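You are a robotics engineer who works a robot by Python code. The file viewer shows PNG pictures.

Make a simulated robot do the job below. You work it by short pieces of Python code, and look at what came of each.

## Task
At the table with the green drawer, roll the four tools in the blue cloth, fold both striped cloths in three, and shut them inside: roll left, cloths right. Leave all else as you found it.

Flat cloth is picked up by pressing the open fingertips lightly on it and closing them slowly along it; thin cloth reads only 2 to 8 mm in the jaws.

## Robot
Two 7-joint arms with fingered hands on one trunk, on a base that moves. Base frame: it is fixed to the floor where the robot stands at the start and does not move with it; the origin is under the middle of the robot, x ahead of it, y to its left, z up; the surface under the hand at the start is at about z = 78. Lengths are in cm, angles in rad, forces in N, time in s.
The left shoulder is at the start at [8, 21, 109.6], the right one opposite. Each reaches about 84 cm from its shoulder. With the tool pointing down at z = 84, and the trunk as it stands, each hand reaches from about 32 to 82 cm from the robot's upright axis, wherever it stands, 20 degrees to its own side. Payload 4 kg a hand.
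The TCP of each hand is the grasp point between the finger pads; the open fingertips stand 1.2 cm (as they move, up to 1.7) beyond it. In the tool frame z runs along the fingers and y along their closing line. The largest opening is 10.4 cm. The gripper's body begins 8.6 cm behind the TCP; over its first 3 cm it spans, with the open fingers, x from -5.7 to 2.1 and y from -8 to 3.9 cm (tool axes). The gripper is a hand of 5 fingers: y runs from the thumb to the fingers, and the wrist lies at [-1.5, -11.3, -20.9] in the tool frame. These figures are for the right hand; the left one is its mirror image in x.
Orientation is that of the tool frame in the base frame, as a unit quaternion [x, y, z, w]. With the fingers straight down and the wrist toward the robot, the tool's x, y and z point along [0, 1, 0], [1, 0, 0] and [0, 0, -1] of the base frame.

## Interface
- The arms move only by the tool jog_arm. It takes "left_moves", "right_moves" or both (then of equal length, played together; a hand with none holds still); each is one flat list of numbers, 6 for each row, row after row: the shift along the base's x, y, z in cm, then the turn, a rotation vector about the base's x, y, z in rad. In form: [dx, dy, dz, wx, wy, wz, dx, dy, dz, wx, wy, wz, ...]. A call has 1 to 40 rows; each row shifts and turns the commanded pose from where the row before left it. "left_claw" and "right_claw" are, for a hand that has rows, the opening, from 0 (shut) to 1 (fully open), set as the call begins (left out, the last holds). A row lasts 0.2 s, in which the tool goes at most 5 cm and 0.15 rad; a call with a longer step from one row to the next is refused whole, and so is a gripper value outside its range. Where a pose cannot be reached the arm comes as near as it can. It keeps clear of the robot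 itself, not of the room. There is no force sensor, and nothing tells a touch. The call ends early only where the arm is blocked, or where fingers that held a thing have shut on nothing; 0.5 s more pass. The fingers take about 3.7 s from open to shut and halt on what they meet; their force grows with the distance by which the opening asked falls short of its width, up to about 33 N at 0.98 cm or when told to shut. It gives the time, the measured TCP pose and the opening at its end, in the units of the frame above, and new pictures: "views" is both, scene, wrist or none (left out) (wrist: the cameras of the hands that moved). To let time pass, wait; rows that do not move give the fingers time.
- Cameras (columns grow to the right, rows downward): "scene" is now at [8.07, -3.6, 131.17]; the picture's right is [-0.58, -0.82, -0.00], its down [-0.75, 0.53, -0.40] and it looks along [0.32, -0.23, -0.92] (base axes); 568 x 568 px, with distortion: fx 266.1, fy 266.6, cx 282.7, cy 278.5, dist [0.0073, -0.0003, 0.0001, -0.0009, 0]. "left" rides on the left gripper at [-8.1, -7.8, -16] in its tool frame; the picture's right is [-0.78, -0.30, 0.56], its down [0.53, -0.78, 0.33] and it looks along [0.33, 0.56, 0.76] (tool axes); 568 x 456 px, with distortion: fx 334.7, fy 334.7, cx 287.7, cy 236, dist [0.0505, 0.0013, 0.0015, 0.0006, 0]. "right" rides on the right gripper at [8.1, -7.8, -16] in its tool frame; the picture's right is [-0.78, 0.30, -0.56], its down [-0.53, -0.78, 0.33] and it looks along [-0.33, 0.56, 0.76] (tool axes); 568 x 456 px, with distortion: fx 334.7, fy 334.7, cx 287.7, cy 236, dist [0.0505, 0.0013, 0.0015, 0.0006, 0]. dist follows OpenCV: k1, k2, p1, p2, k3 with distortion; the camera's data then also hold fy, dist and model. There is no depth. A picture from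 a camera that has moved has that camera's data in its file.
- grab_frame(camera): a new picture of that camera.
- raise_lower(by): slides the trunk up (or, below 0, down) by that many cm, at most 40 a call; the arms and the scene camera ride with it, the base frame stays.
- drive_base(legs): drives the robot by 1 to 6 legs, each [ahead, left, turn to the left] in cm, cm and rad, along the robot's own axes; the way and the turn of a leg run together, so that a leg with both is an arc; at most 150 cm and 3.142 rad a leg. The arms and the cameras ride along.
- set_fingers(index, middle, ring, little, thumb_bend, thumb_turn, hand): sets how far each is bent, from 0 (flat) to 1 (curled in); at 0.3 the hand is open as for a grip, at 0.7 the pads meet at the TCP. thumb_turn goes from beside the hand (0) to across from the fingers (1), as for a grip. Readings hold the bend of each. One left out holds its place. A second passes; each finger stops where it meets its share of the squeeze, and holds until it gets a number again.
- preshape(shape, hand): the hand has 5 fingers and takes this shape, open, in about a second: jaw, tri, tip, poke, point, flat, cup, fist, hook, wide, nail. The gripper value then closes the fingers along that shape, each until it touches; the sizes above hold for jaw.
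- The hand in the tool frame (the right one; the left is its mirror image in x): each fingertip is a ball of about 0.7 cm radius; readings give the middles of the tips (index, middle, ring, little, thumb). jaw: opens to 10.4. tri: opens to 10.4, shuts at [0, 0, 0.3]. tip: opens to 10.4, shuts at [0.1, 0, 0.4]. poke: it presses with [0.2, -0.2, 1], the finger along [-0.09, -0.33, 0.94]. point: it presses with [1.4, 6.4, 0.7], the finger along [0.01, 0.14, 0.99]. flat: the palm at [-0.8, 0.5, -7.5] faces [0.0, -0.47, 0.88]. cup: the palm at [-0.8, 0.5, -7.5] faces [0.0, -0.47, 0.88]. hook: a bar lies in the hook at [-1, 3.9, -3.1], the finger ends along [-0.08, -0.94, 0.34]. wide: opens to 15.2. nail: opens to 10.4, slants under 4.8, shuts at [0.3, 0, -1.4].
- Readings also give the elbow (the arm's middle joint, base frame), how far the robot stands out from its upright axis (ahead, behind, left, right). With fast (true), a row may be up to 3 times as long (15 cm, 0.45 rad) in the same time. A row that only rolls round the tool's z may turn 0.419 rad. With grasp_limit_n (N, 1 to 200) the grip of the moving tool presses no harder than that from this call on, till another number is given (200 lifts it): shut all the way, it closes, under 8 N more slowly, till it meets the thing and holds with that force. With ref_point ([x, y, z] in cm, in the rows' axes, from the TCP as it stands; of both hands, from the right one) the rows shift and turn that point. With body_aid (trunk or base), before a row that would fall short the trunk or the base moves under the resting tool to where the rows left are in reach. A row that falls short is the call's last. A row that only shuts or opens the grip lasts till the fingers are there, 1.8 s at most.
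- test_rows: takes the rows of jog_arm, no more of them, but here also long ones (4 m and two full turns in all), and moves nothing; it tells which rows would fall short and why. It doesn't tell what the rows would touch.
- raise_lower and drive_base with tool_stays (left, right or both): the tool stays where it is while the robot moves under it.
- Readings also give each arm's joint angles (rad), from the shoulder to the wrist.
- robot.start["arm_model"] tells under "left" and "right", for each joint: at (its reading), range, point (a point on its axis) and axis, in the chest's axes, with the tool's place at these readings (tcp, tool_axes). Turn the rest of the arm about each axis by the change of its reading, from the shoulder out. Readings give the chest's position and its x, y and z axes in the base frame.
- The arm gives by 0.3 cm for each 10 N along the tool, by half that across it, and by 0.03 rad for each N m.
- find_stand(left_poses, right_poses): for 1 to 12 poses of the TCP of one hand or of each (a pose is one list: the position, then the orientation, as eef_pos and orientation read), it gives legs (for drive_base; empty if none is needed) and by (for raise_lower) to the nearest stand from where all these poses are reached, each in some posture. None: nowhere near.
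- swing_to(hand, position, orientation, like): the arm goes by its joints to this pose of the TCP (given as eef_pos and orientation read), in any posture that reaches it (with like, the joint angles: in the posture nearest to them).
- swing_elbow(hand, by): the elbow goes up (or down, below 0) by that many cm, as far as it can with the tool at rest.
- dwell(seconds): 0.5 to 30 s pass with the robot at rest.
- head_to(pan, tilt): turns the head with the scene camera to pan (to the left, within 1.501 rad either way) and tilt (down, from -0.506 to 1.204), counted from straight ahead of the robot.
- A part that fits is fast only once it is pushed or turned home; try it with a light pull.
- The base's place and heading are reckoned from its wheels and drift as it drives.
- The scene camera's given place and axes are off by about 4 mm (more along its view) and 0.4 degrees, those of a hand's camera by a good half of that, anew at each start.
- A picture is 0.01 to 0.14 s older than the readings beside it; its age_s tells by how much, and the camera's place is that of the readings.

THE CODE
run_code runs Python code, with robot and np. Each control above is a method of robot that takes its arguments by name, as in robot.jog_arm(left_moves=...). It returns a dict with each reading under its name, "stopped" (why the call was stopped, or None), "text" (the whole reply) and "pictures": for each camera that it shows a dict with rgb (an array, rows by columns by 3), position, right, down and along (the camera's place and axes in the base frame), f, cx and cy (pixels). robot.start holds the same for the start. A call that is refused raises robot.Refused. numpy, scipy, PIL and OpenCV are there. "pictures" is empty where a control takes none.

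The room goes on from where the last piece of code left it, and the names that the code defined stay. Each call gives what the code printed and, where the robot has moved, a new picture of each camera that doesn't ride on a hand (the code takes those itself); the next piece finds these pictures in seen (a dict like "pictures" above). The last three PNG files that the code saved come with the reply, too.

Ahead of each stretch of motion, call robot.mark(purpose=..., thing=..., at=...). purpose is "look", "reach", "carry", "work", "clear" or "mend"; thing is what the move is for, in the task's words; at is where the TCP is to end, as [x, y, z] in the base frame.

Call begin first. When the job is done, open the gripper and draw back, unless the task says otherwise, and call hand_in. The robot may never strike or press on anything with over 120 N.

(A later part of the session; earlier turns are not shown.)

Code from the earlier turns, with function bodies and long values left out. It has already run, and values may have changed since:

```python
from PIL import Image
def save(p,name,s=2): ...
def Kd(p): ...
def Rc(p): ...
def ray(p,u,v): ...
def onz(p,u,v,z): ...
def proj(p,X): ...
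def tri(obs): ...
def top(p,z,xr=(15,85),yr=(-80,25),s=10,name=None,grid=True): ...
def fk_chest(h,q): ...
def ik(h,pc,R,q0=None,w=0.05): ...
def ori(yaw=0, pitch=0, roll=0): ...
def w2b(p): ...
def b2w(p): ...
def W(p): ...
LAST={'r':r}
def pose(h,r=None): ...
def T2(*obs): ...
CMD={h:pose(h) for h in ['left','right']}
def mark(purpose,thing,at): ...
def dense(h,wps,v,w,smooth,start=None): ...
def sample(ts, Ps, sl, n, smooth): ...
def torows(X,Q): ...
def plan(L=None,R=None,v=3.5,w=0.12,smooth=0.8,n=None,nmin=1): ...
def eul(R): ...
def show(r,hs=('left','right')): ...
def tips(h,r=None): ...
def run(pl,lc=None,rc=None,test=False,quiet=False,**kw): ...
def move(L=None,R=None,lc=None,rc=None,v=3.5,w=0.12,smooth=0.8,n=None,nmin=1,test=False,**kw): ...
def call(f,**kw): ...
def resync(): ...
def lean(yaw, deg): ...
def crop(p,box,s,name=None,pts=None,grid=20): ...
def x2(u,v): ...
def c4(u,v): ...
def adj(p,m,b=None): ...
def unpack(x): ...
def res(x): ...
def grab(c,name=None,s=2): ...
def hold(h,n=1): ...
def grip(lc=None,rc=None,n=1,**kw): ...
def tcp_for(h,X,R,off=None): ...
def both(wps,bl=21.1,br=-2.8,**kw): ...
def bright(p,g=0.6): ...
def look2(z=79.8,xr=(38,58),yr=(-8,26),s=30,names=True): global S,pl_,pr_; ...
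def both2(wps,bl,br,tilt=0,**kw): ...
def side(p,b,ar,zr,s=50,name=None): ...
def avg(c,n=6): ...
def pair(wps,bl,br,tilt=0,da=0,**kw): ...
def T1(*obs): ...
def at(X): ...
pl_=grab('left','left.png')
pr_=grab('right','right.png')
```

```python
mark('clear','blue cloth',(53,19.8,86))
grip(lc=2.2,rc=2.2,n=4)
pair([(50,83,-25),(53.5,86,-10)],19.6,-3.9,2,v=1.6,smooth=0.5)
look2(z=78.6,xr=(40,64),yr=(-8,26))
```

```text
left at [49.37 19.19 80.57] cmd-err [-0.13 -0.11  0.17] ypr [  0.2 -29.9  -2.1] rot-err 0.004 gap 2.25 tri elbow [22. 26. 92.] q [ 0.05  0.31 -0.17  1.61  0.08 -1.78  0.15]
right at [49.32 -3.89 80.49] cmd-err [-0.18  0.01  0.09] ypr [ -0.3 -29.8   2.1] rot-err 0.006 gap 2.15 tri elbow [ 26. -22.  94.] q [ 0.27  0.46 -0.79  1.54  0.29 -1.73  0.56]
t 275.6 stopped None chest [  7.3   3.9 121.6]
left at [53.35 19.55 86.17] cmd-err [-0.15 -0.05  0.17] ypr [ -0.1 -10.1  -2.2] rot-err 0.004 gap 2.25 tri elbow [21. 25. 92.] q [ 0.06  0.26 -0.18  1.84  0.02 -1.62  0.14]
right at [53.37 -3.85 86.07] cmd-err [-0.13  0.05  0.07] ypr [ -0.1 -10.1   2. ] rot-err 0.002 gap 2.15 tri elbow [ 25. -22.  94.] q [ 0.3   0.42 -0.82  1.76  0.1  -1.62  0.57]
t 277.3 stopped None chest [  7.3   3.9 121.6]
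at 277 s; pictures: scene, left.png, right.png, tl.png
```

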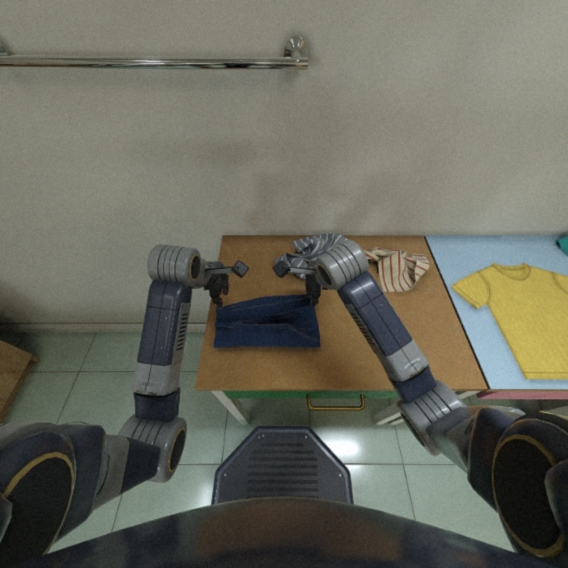

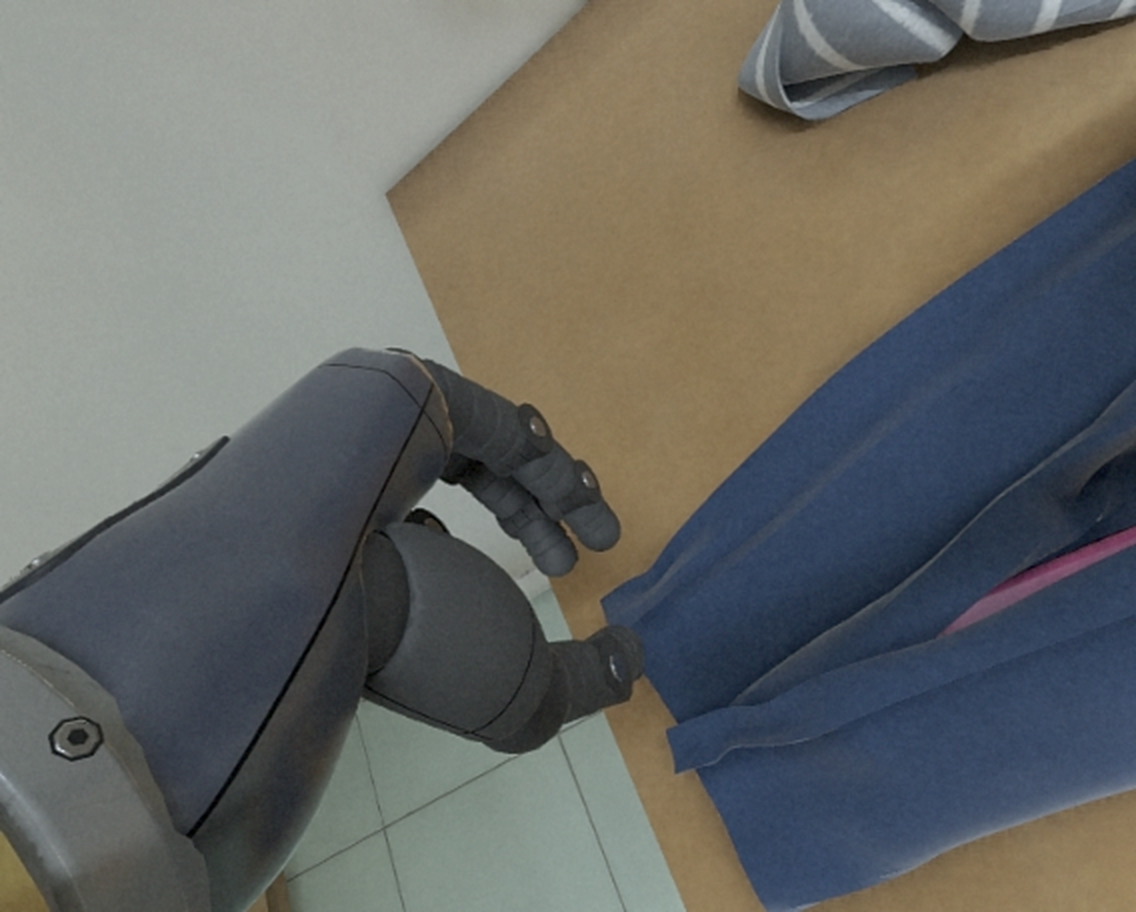

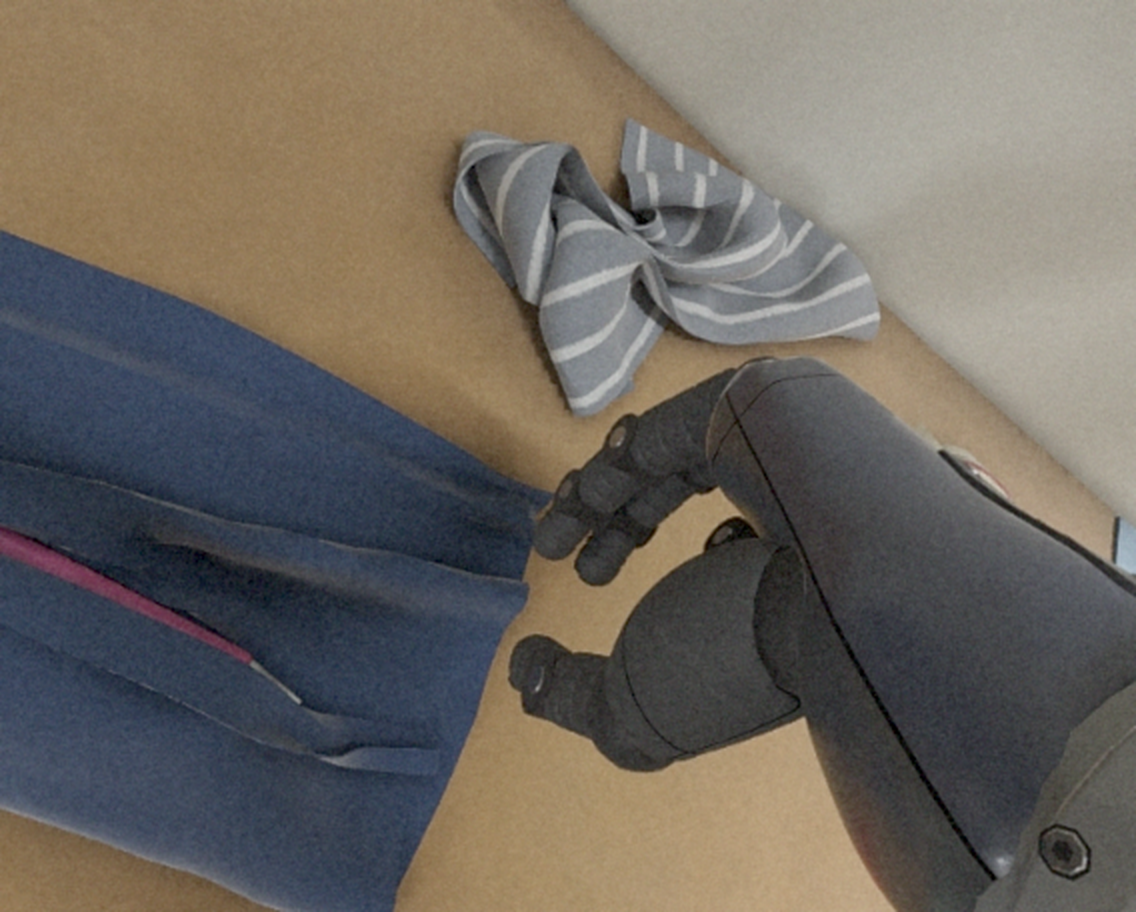

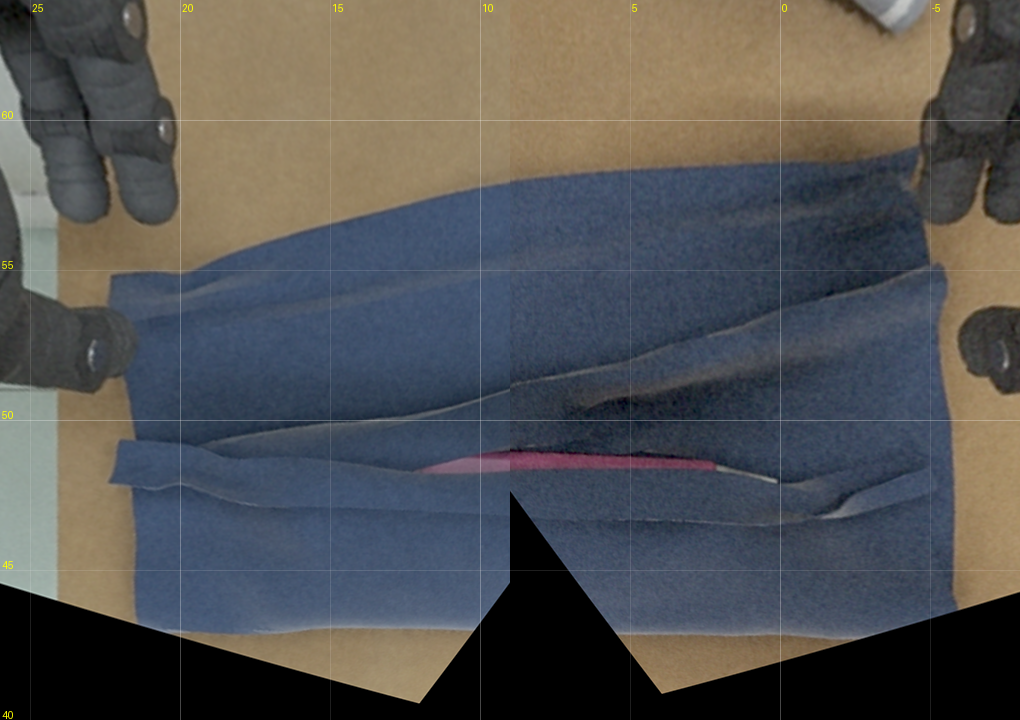

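```python
for z in (78.2,79,80): print(z,onz(pl_,*x2(602,598),z), onz(pl_,*x2(640,578),z), onz(pr_,*x2(546,493),z))
S=avg('scene',4)
crop(bright(S,.6),(205,280,335,355),8,'c1.png',grid=10)
crop(bright(avg('left',3),.6),(260,230,420,400),6,'c2.png',grid=10)
crop(bright(avg('right',3),.6),(180,200,340,370),6,'c3.png',grid=10)
print(tips('left')); print(tips('right'))
```

```text
78.2 [54.99286904 22.3411639  78.2       ] [54.90635325 20.45626112 78.2       ] [59.1604479  -4.40504712 78.2       ]
79 [54.77621053 22.01992901 79.        ] [54.69239266 20.19380534 79.        ] [58.82165131 -4.15246543 79.        ]
80 [54.50538739 21.61838541 80.        ] [54.42494193 19.86573563 80.        ] [58.39815558 -3.83673831 80.        ]
[[55.04 18.6  85.51]
 [55.05 20.42 85.39]
 [53.63 22.31 91.62]
 [53.67 23.44 92.3 ]
 [51.43 19.54 86.18]]
[[55.1  -3.05 85.42]
 [55.14 -4.6  85.33]
 [53.61 -6.59 91.5 ]
 [53.5  -7.63 92.23]
 [51.48 -3.82 86.09]]
at 277 s; pictures: c1.png, c2.png, c3.png
```

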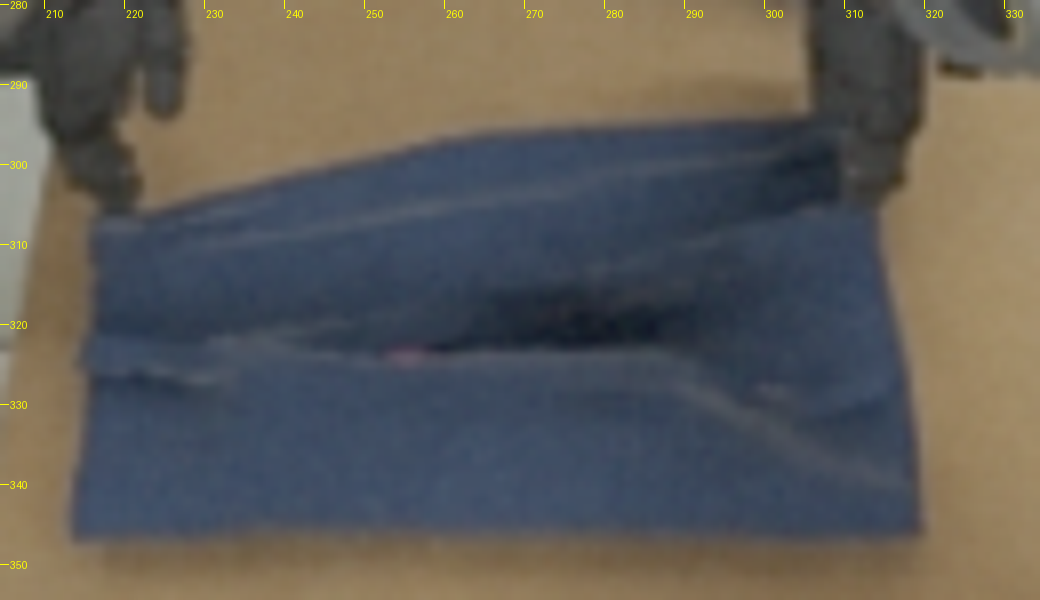

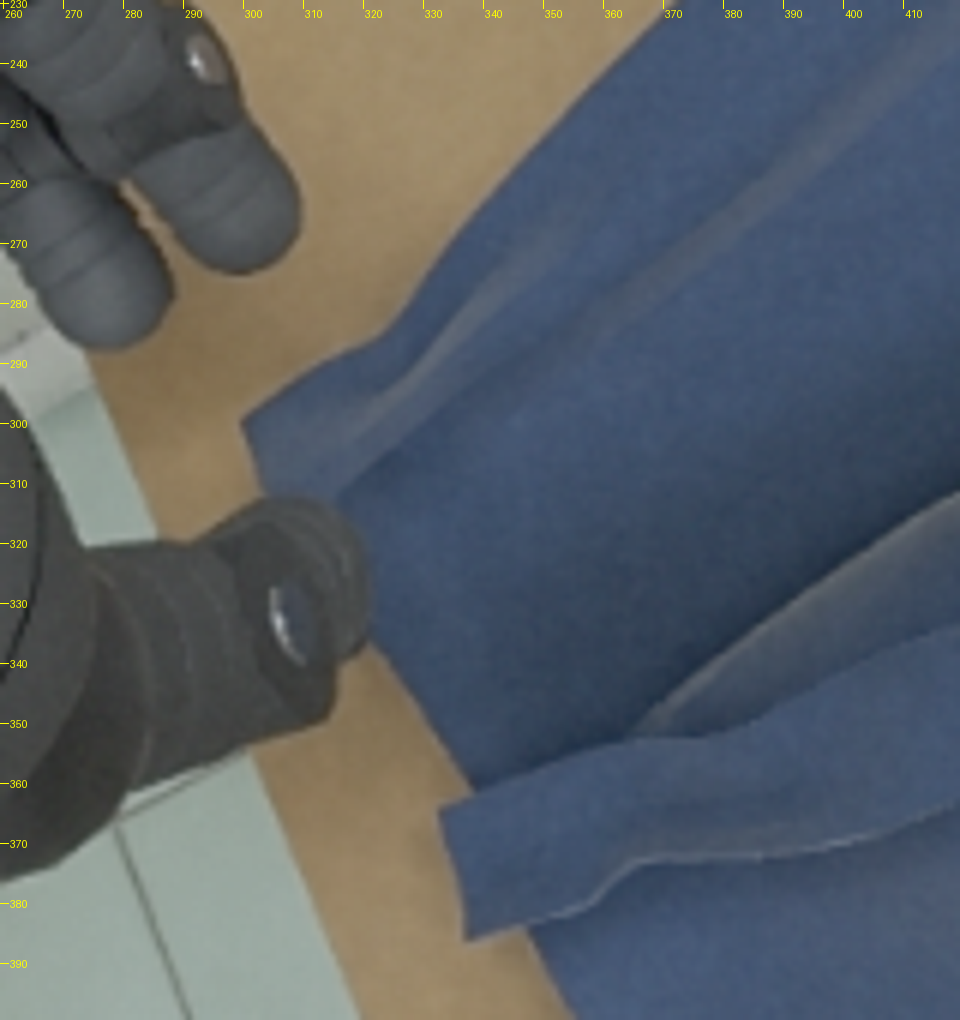

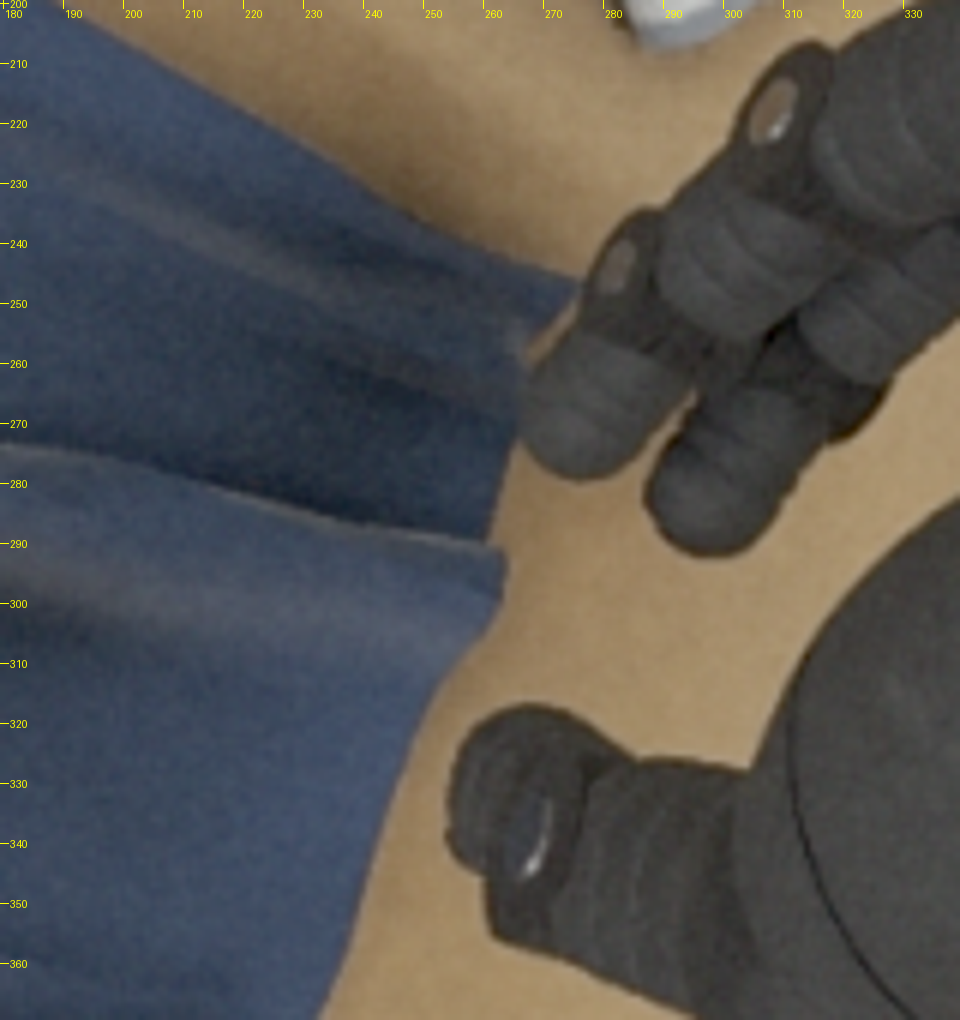

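```python
print(T1((S,215.6,306.2),(pl_,299.7,300)) if False else '')
for z in (78.2,79,80,81): print(z,onz(S,215.6,306.2,z),onz(pl_,299.7,300,z),'|',onz(S,306,294.2,z),onz(pr_,277,247,z),onz(pr_,255,241,z))
```

```text
78.2 [54.97930913 22.55731732 78.2       ] [54.91794274 22.46218286 78.2       ] | [58.88117073 -3.17781437 78.2       ] [59.31091943 -4.8104268  78.2       ] [58.67786723 -2.83253665 78.2       ]
79 [54.52947728 22.32851736 79.        ] [54.70362074 22.13717411 79.        ] | [58.38398715 -3.09430113 79.        ] [58.96739072 -4.54509648 79.        ] [58.35424713 -2.62940823 79.        ]
80 [53.96718746 22.04251741 80.        ] [54.43571824 21.73091316 80.        ] | [57.76250768 -2.98990959 80.        ] [58.53797983 -4.21343358 80.        ] [57.94972201 -2.3754977  80.        ]
81 [53.40489765 21.75651746 81.        ] [54.16781574 21.32465221 81.        ] | [57.14102822 -2.88551806 81.        ] [58.10856895 -3.88177068 81.        ] [57.54519689 -2.12158716 81.        ]
at 277 s; pictures: none, as the robot has not moved
```

```python
mark('reach','blue cloth',(53.4,20.4,78.9))
move(L=[((53.5,20.4,82),ori(0,-2,-1)),((53.5,20.4,78.9),ori(0,0,-1),1.0)],R=[((57.3,-2.7,82.5),ori(0,-2,1)),((57.3,-2.7,78.9),ori(0,0,1),1.0)],lc=1.8,rc=1.8,v=2,smooth=0.5)
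look2(z=78.6,xr=(40,64),yr=(-8,26))
```

```text
left at [53.37 20.32 79.23] cmd-err [-0.13 -0.08  0.33] ypr [ 0.   0.1 -1.1] rot-err 0.002 gap 1.91 tri elbow [13. 25. 92.] q [ 0.08  0.   -0.17  1.79 -0.05 -1.14  0.11]
right at [57.19 -2.65 79.18] cmd-err [-0.11  0.05  0.28] ypr [-0.1  0.3  0.9] rot-err 0.007 gap 1.99 tri elbow [ 22. -21.  93.] q [ 0.33  0.3  -0.91  1.57 -0.12 -1.21  0.64]
t 279.4 stopped None chest [  7.1   3.9 121.6]
at 279 s; pictures: scene, left.png, right.png, tl.png
```

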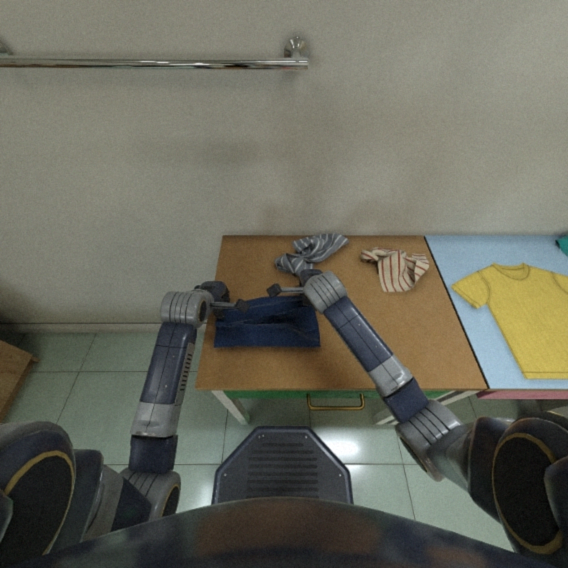

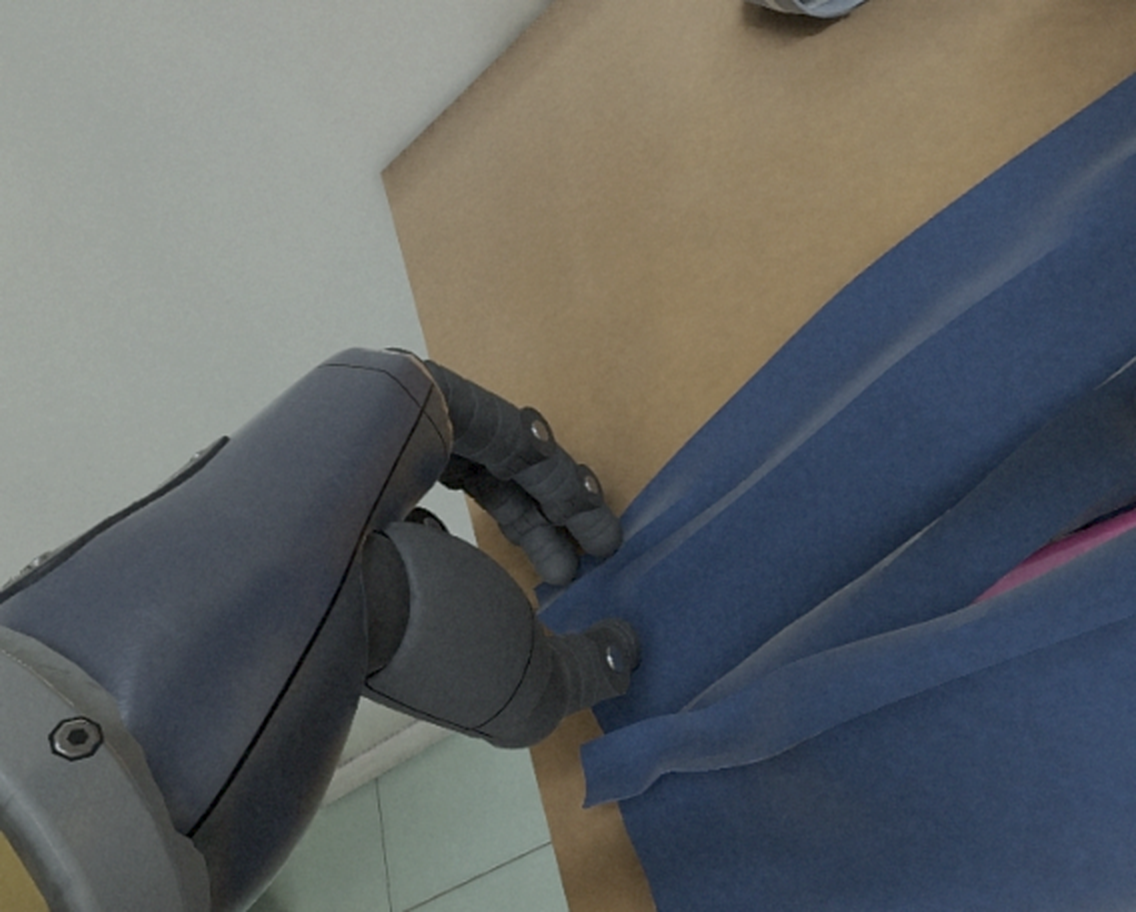

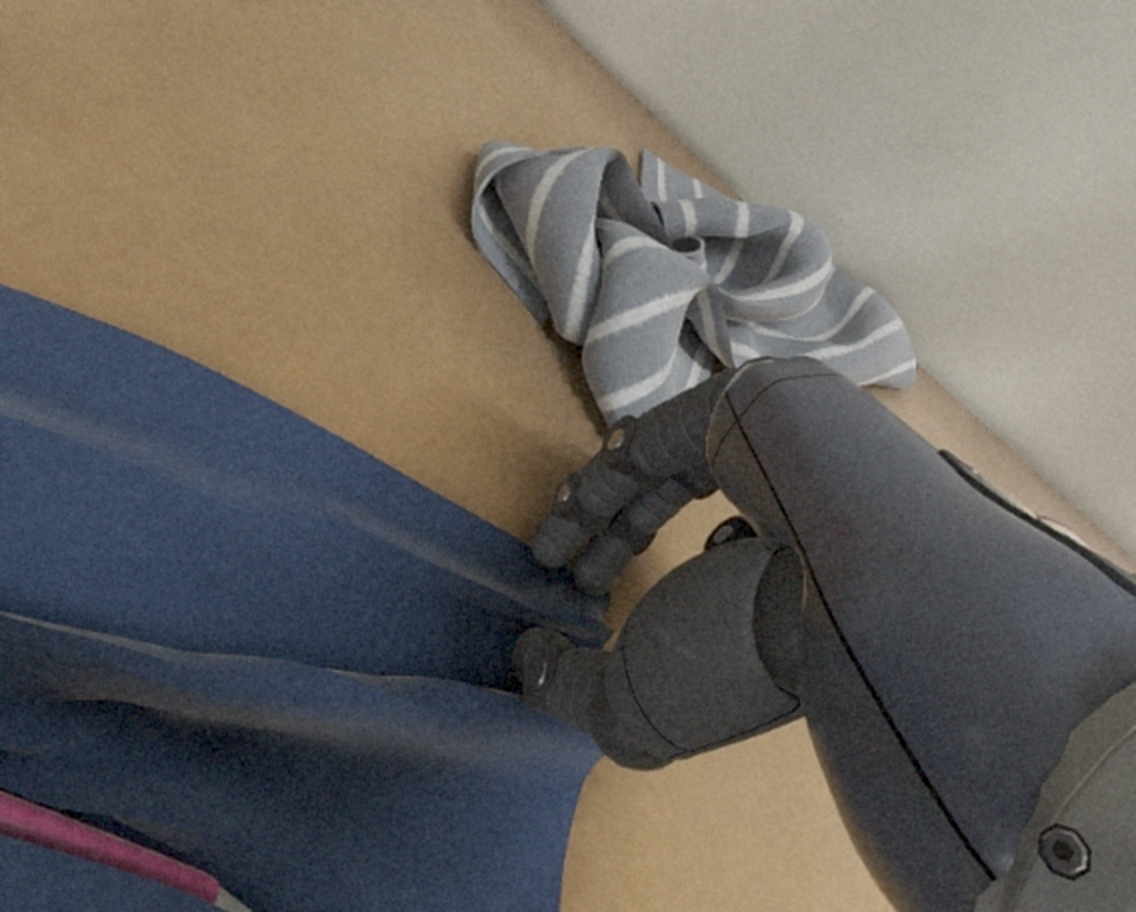

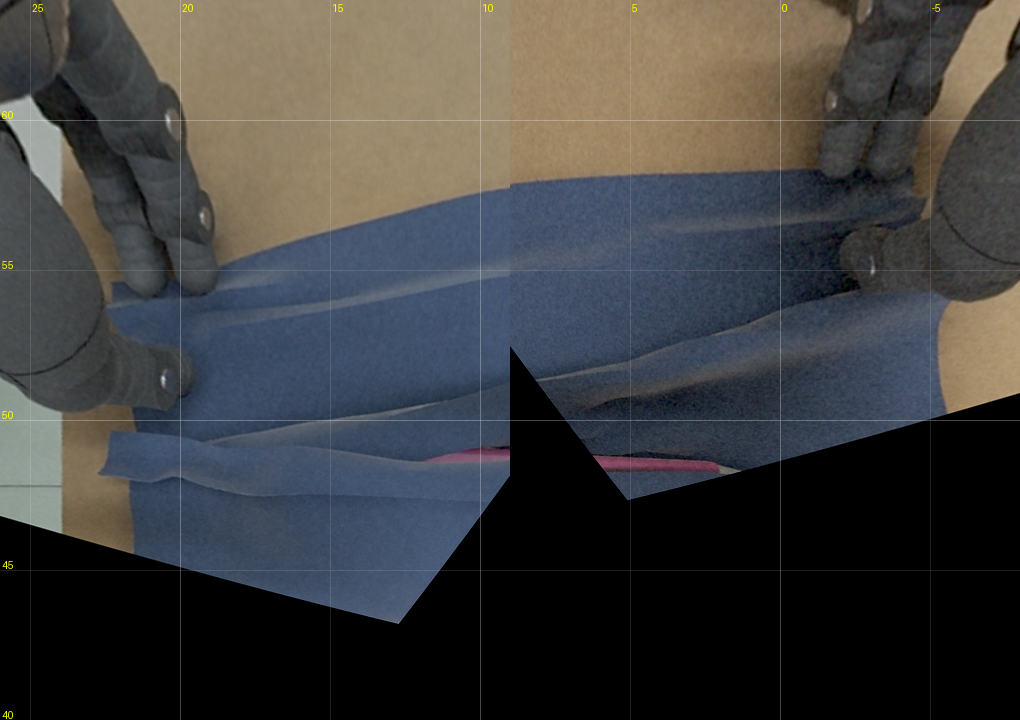

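```python
mark('work','blue cloth',(58.8,20.2,82.5))
move(L=[((53.1,20.4,78.9),None)],R=[((56.9,-2.7,78.9),None)],lc=0,rc=0,n=6,grasp_limit_n=6)
move(L=[((54.5,20.3,80.2),ori(0,0,-1.5)),((58.6,20.2,82.0),ori(0,2,-2))],R=[((57.3,-2.8,80.4),ori(0,0,1.5)),((58.6,-3.0,82.0),ori(0,2,2))],v=1.0,smooth=0.5)
look2(z=79.5,xr=(40,64),yr=(-8,26))
```

```text
left at [53.1  20.31 79.38] cmd-err [-0.   -0.09  0.48] ypr [ 0.   0.4 -1.1] rot-err 0.006 gap 0.0 tri elbow [13. 25. 92.] q [ 0.08 -0.01 -0.17  1.8  -0.05 -1.14  0.11]
right at [56.89 -2.67 79.32] cmd-err [-0.01  0.03  0.42] ypr [-0.1  0.5  0.9] rot-err 0.009 gap 0.0 tri elbow [ 21. -21.  92.] q [ 0.33  0.29 -0.91  1.58 -0.13 -1.21  0.63]
t 282.3 stopped None chest [  7.1   3.9 121.6]
left at [58.42 20.17 82.16] cmd-err [-0.18 -0.03  0.16] ypr [ 0.   1.8 -2. ] rot-err 0.003 gap 0.0 tri elbow [18. 25. 92.] q [ 0.07  0.18 -0.17  1.7  -0.01 -1.2   0.12]
right at [58.43 -3.   82.03] cmd-err [-0.17 -0.    0.03] ypr [-0.   1.7  1.8] rot-err 0.007 gap 0.0 tri elbow [ 23. -21.  93.] q [ 0.32  0.35 -0.88  1.62 -0.08 -1.25  0.61]
t 284.4 stopped None chest [  7.3   3.9 121.6]
at 285 s; pictures: scene, left.png, right.png, tl.png
```

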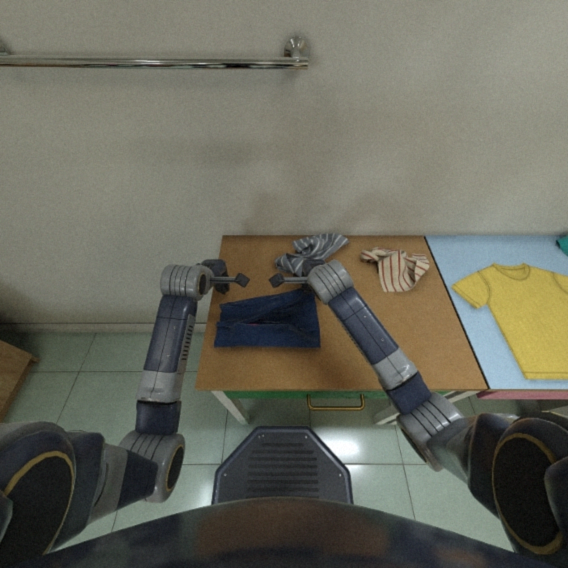

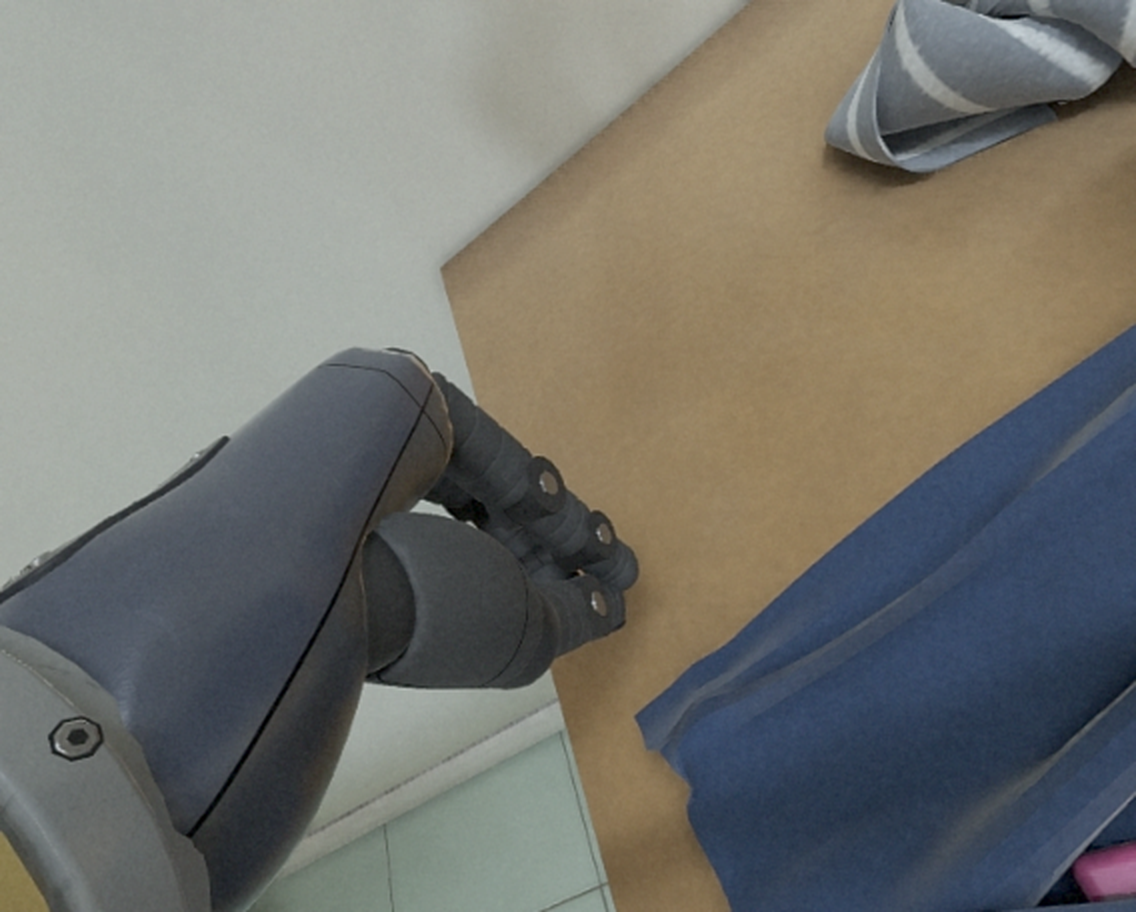

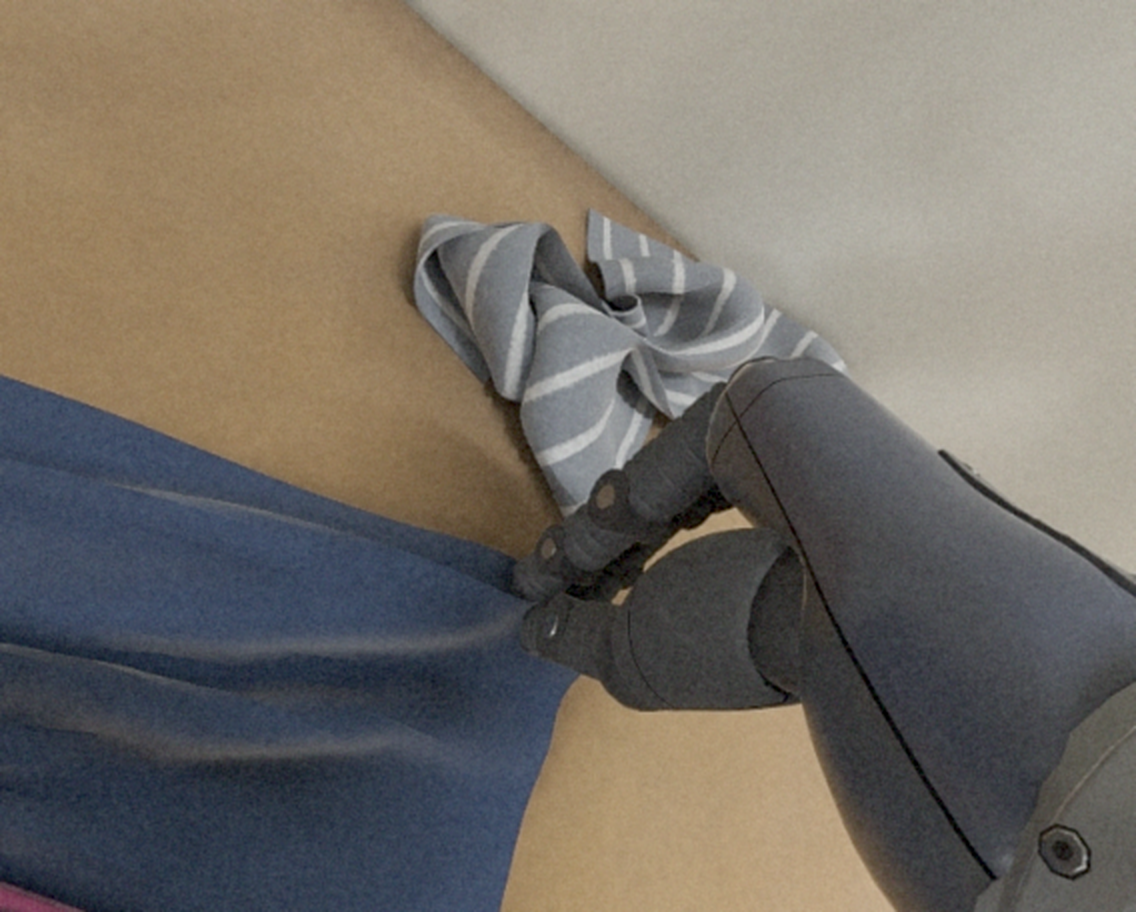

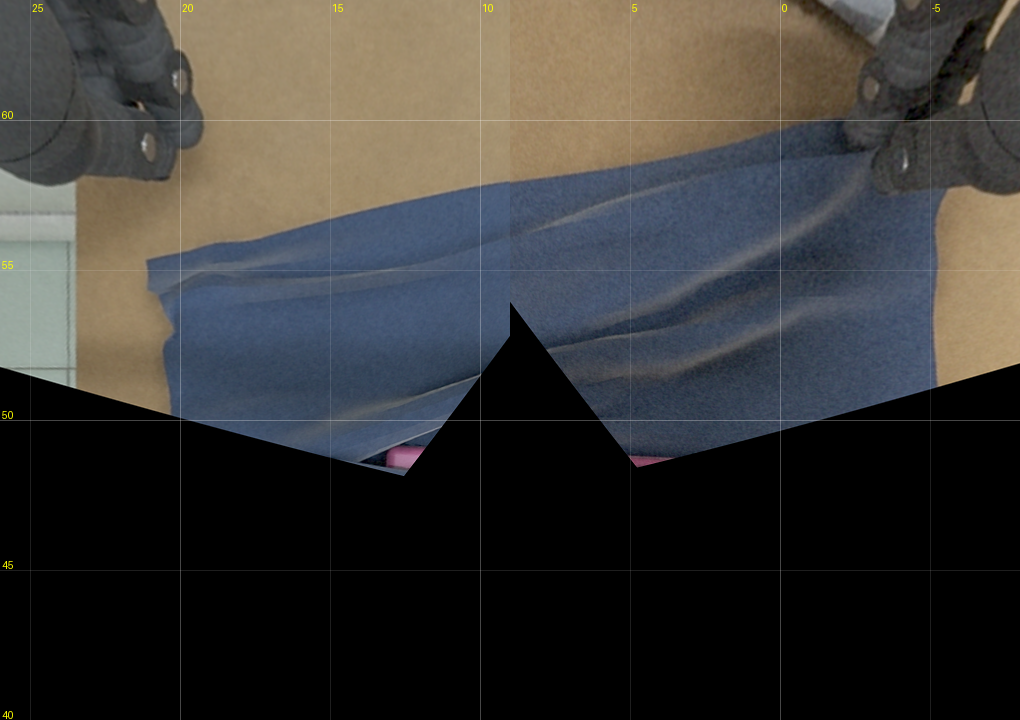

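```python
for z in (78.2,79,80): print(z,onz(pl_,*x2(636,718),z), onz(pl_,*x2(695,664),z), onz(pl_,*x2(690,815),z))
S=avg('scene',4)
crop(bright(S,.6),(205,280,335,355),8,'c1.png',grid=10)
print(tips('left')); print(LAST['r']['text'])
```

```text
78.2 [55.66593686 21.6895902  78.2       ] [56.32403585 19.17443408 78.2       ] [52.60286532 21.05564924 78.2       ]
79 [55.42890501 21.32724431 79.        ] [56.06091009 18.91181523 79.        ] [52.48728558 20.71843939 79.        ]
80 [55.1326152  20.87431195 80.        ] [55.73200289 18.58354166 80.        ] [52.34281092 20.29692707 80.        ]
[[58.91 19.34 81.68]
 [58.69 21.   81.72]
 [57.47 22.82 87.93]
 [57.42 24.11 88.48]
 [58.03 20.19 81.85]]
time: 284.4
left_eef_pos: [61.8, -0.84, 82.16]
left_orientation: [0.818, 0.575, -0.005, 0.023]
left_finger_gap: 0.0
left_shape: tri
left_bend: [0.69, 0.71, 0.97, 0.98, 0.7, 1.0]
left_fingertips: [[-0.81, 0.47, 0.52], [0.85, 0.25, 0.42], [2.45, -0.76, -5.89], [3.72, -0.8, -6.48], [0.03, -0.4, 0.3]]
left_joint angles: [0.073, 0.176, -0.168, 1.705, -0.012, -1.201, 0.12]
left_elbow: [25.9, 17.7, 91.7]
right_eef_pos: [53.95, -22.64, 82.03]
right_orientation: [0.818, 0.574, 0.021, 0.003]
right_finger_gap: 0.0
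right_shape: tri
right_bend: [0.7, 0.71, 1.0, 1.0, 0.7, 1.0]
right_fingertips: [[0.9, 0.25, 0.41], [-0.81, 0.22, 0.51], [-2.48, -0.51, -6.61], [-3.73, -0.58, -7.02], [-0.01, -0.81, 0.41]]
right_joint angles: [0.325, 0.347, -0.88, 1.616, -0.08, -1.253, 0.614]
right_elbow: [14.3, -28.0, 93.0]
left joints allow a turn about the tool's z of: [3.316, -3.142]
right joints allow a turn about the tool's z of: [2.618, -3.491]
trunk travel left (down, up): [-59.1, 24.9]
robot x, y, heading: [7.64, 1.46, -0.351]
stands out: [56.0, 27.0, 28.0, 32.0]
chest position: [8.15, 1.21, 121.6]
chest axes: [[0.9391, -0.3436, -0.0022], [0.3436, 0.9391, -0.0001], [0.0021, -0.0006, 1.0]]
head pan, tilt: [0.002, 0.951]
at 285 s; pictures: c1.png
```

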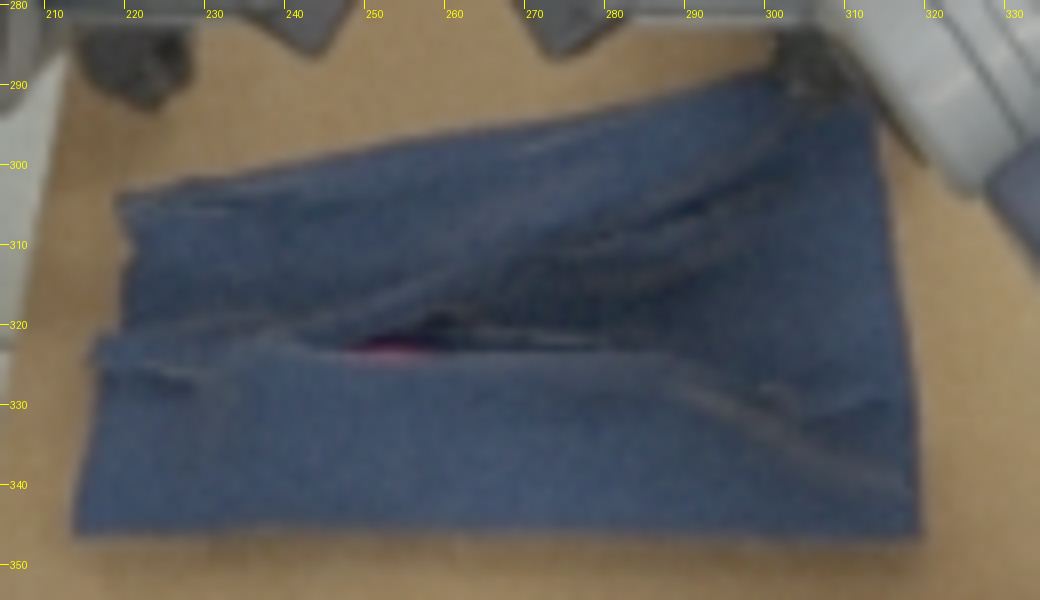

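```python
mark('mend','blue cloth',(54.0,19.4,78.9))
move(L=[((55,19.6,81.8),ori(0,0,-1)),((54.1,19.4,80.8),ori(0,0,-1)),((54.1,19.4,78.9),ori(0,0,-1),0.9)],lc=2.5,v=1.2,smooth=0.5)
pl_=grab('left'); save(bright(pl_,.7),'c2.png')
move(L=[((53.8,19.4,78.9),None)],lc=0,n=7,grasp_limit_n=8)
move(L=[((54.0,19.5,80.6),ori(0,0,-1.5))],v=0.7,smooth=0.5)
look2(z=79.5,xr=(40,64),yr=(-8,26))
print(LAST['r']['left_fingertips'])
```

```text
left at [53.95 19.31 79.25] cmd-err [-0.15 -0.09  0.35] ypr [ 0.1  0.4 -1.1] rot-err 0.007 gap 2.54 tri elbow [14. 25. 92.] q [ 0.05  0.02 -0.18  1.77 -0.07 -1.14  0.16]
t 286.9 stopped None chest [  7.2   3.9 121.6]
left at [53.7  19.31 79.34] cmd-err [-0.1  -0.09  0.44] ypr [ 0.1  0.4 -1.2] rot-err 0.008 gap 0.0 tri elbow [13. 25. 92.] q [ 0.05  0.01 -0.18  1.78 -0.07 -1.14  0.15]
t 290.0 stopped None chest [  7.2   3.9 121.6]
left at [53.82 19.44 80.78] cmd-err [-0.18 -0.06  0.18] ypr [ 0.1  0.  -1.6] rot-err 0.002 gap 0.0 tri elbow [14. 25. 92.] q [ 0.06  0.04 -0.18  1.81 -0.06 -1.2   0.14]
t 291.3 stopped None chest [  7.2   3.9 121.6]
[[-0.88, 0.19, 0.48], [0.93, 0.1, 0.41], [2.48, -0.56, -6.47], [3.53, -0.55, -7.06], [0.0, -0.49, 0.34]]
at 292 s; pictures: scene, left.png, right.png, tl.png
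```

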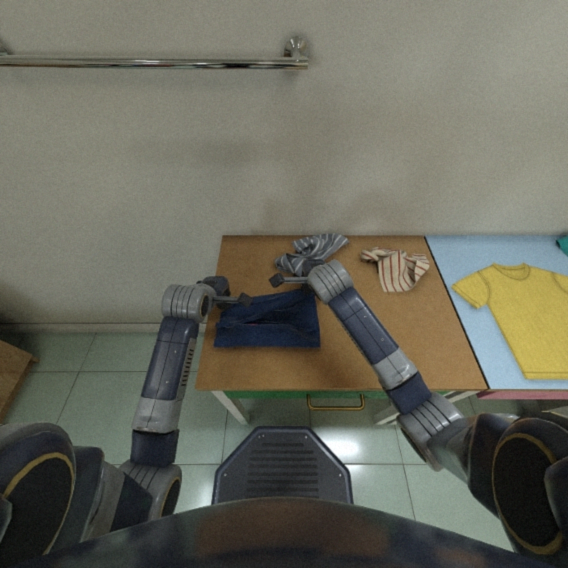

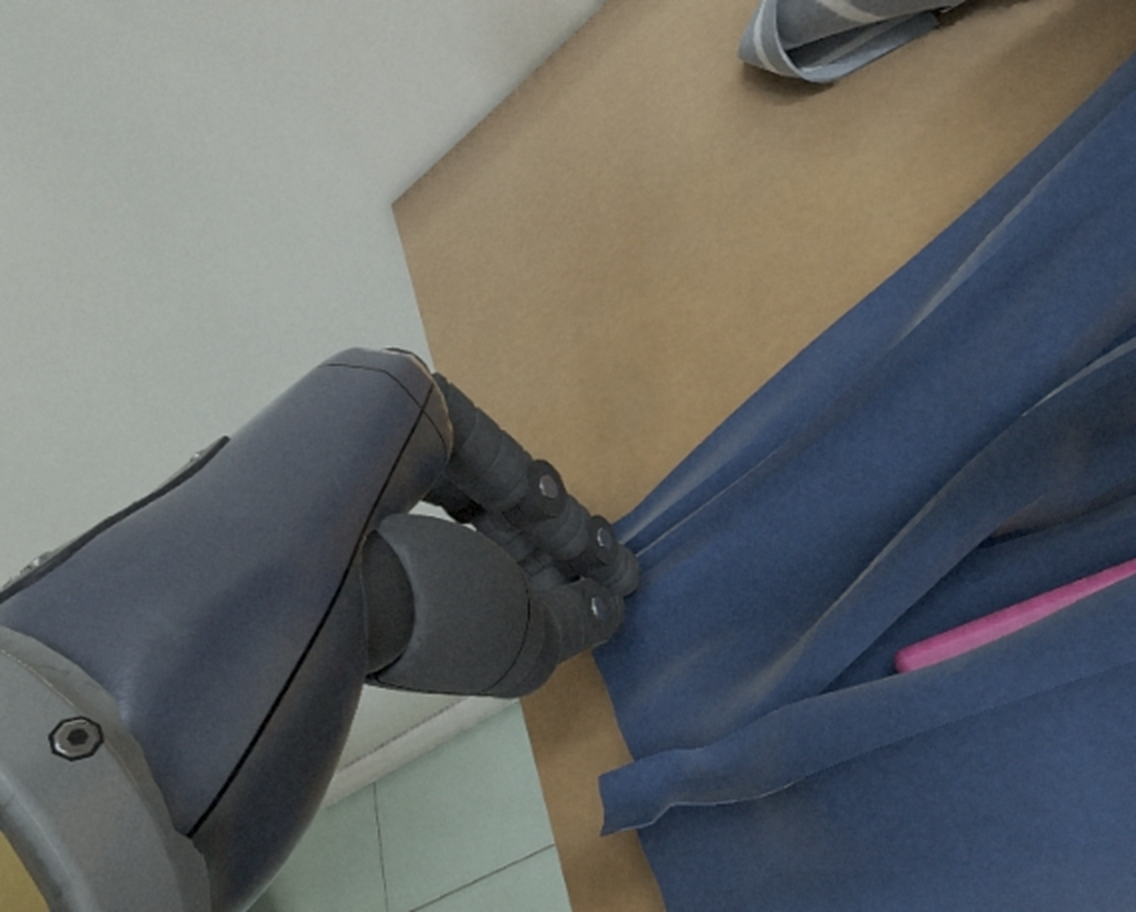

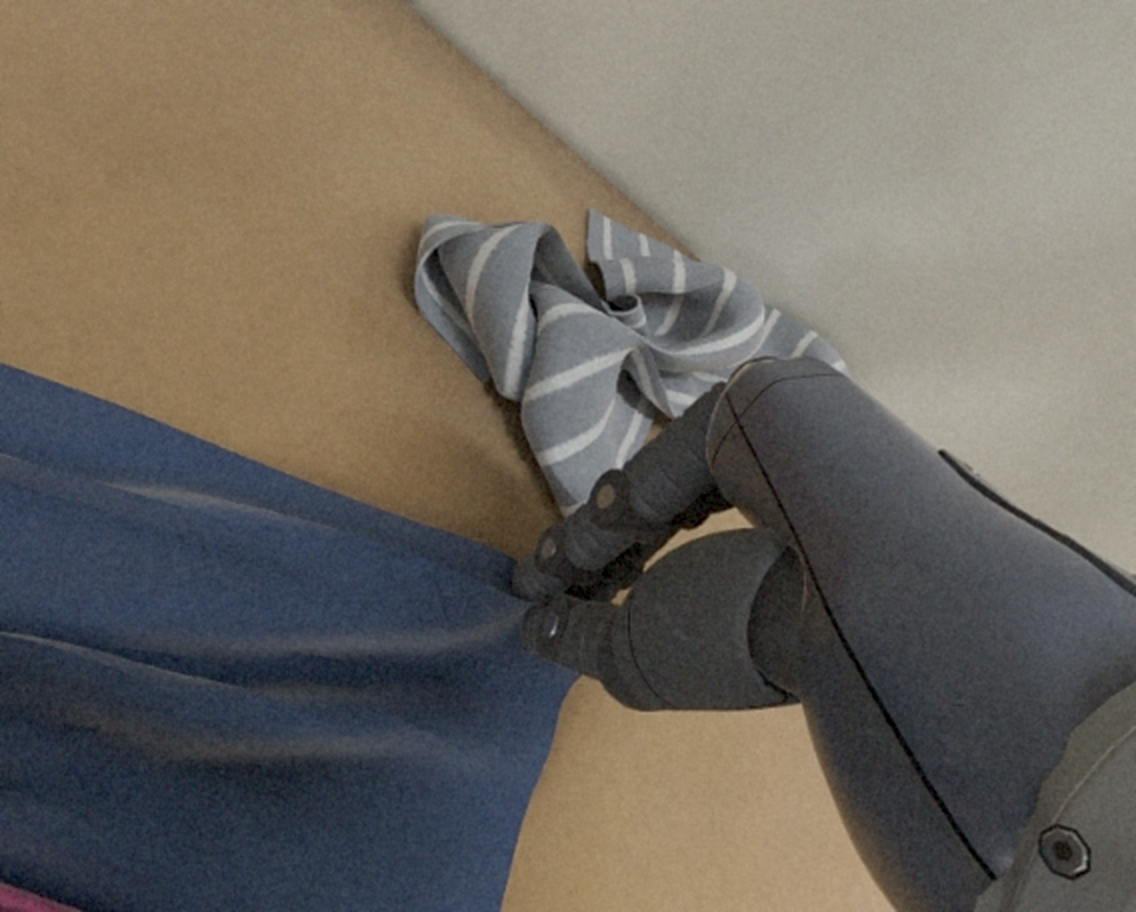

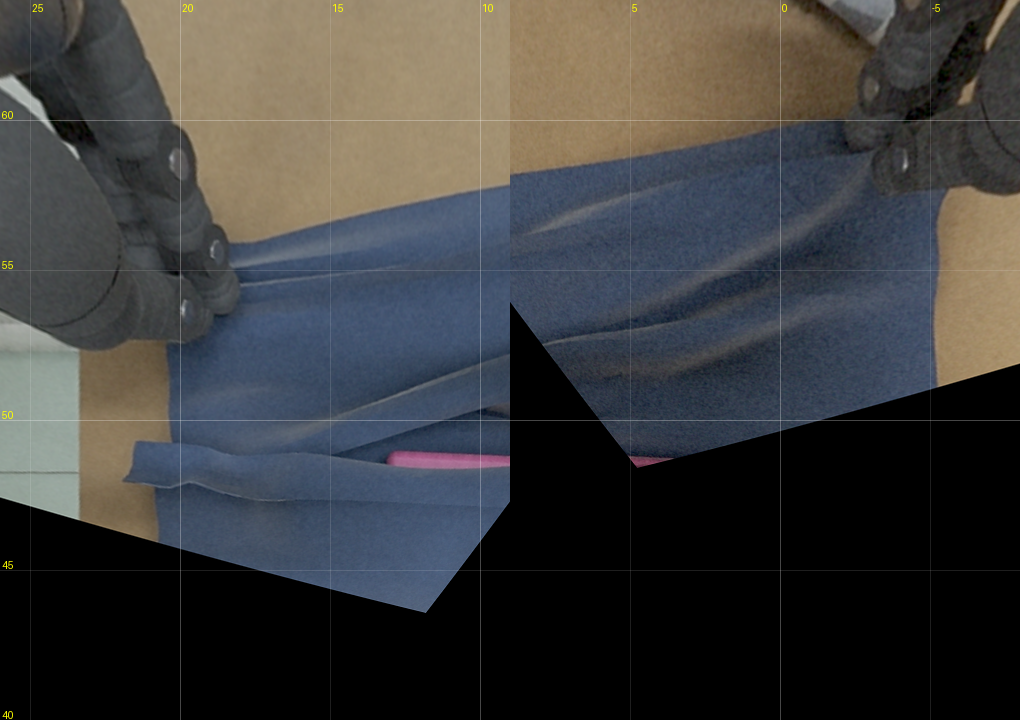

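View /tmp/c2.png

```text
The path /tmp/c2.png does not exist. Please provide a valid path.
```

```python
import os
print(os.getcwd())
Image.open('c2.png').crop((400,400,900,900)).resize((1000,1000),Image.BICUBIC).save('c3.png')
crop(bright(avg('left',3),.6),(200,200,450,450),4,'c1.png',grid=10)
```

```text
/workdir/runs/start0
at 292 s; pictures: c3.png, c1.png
```

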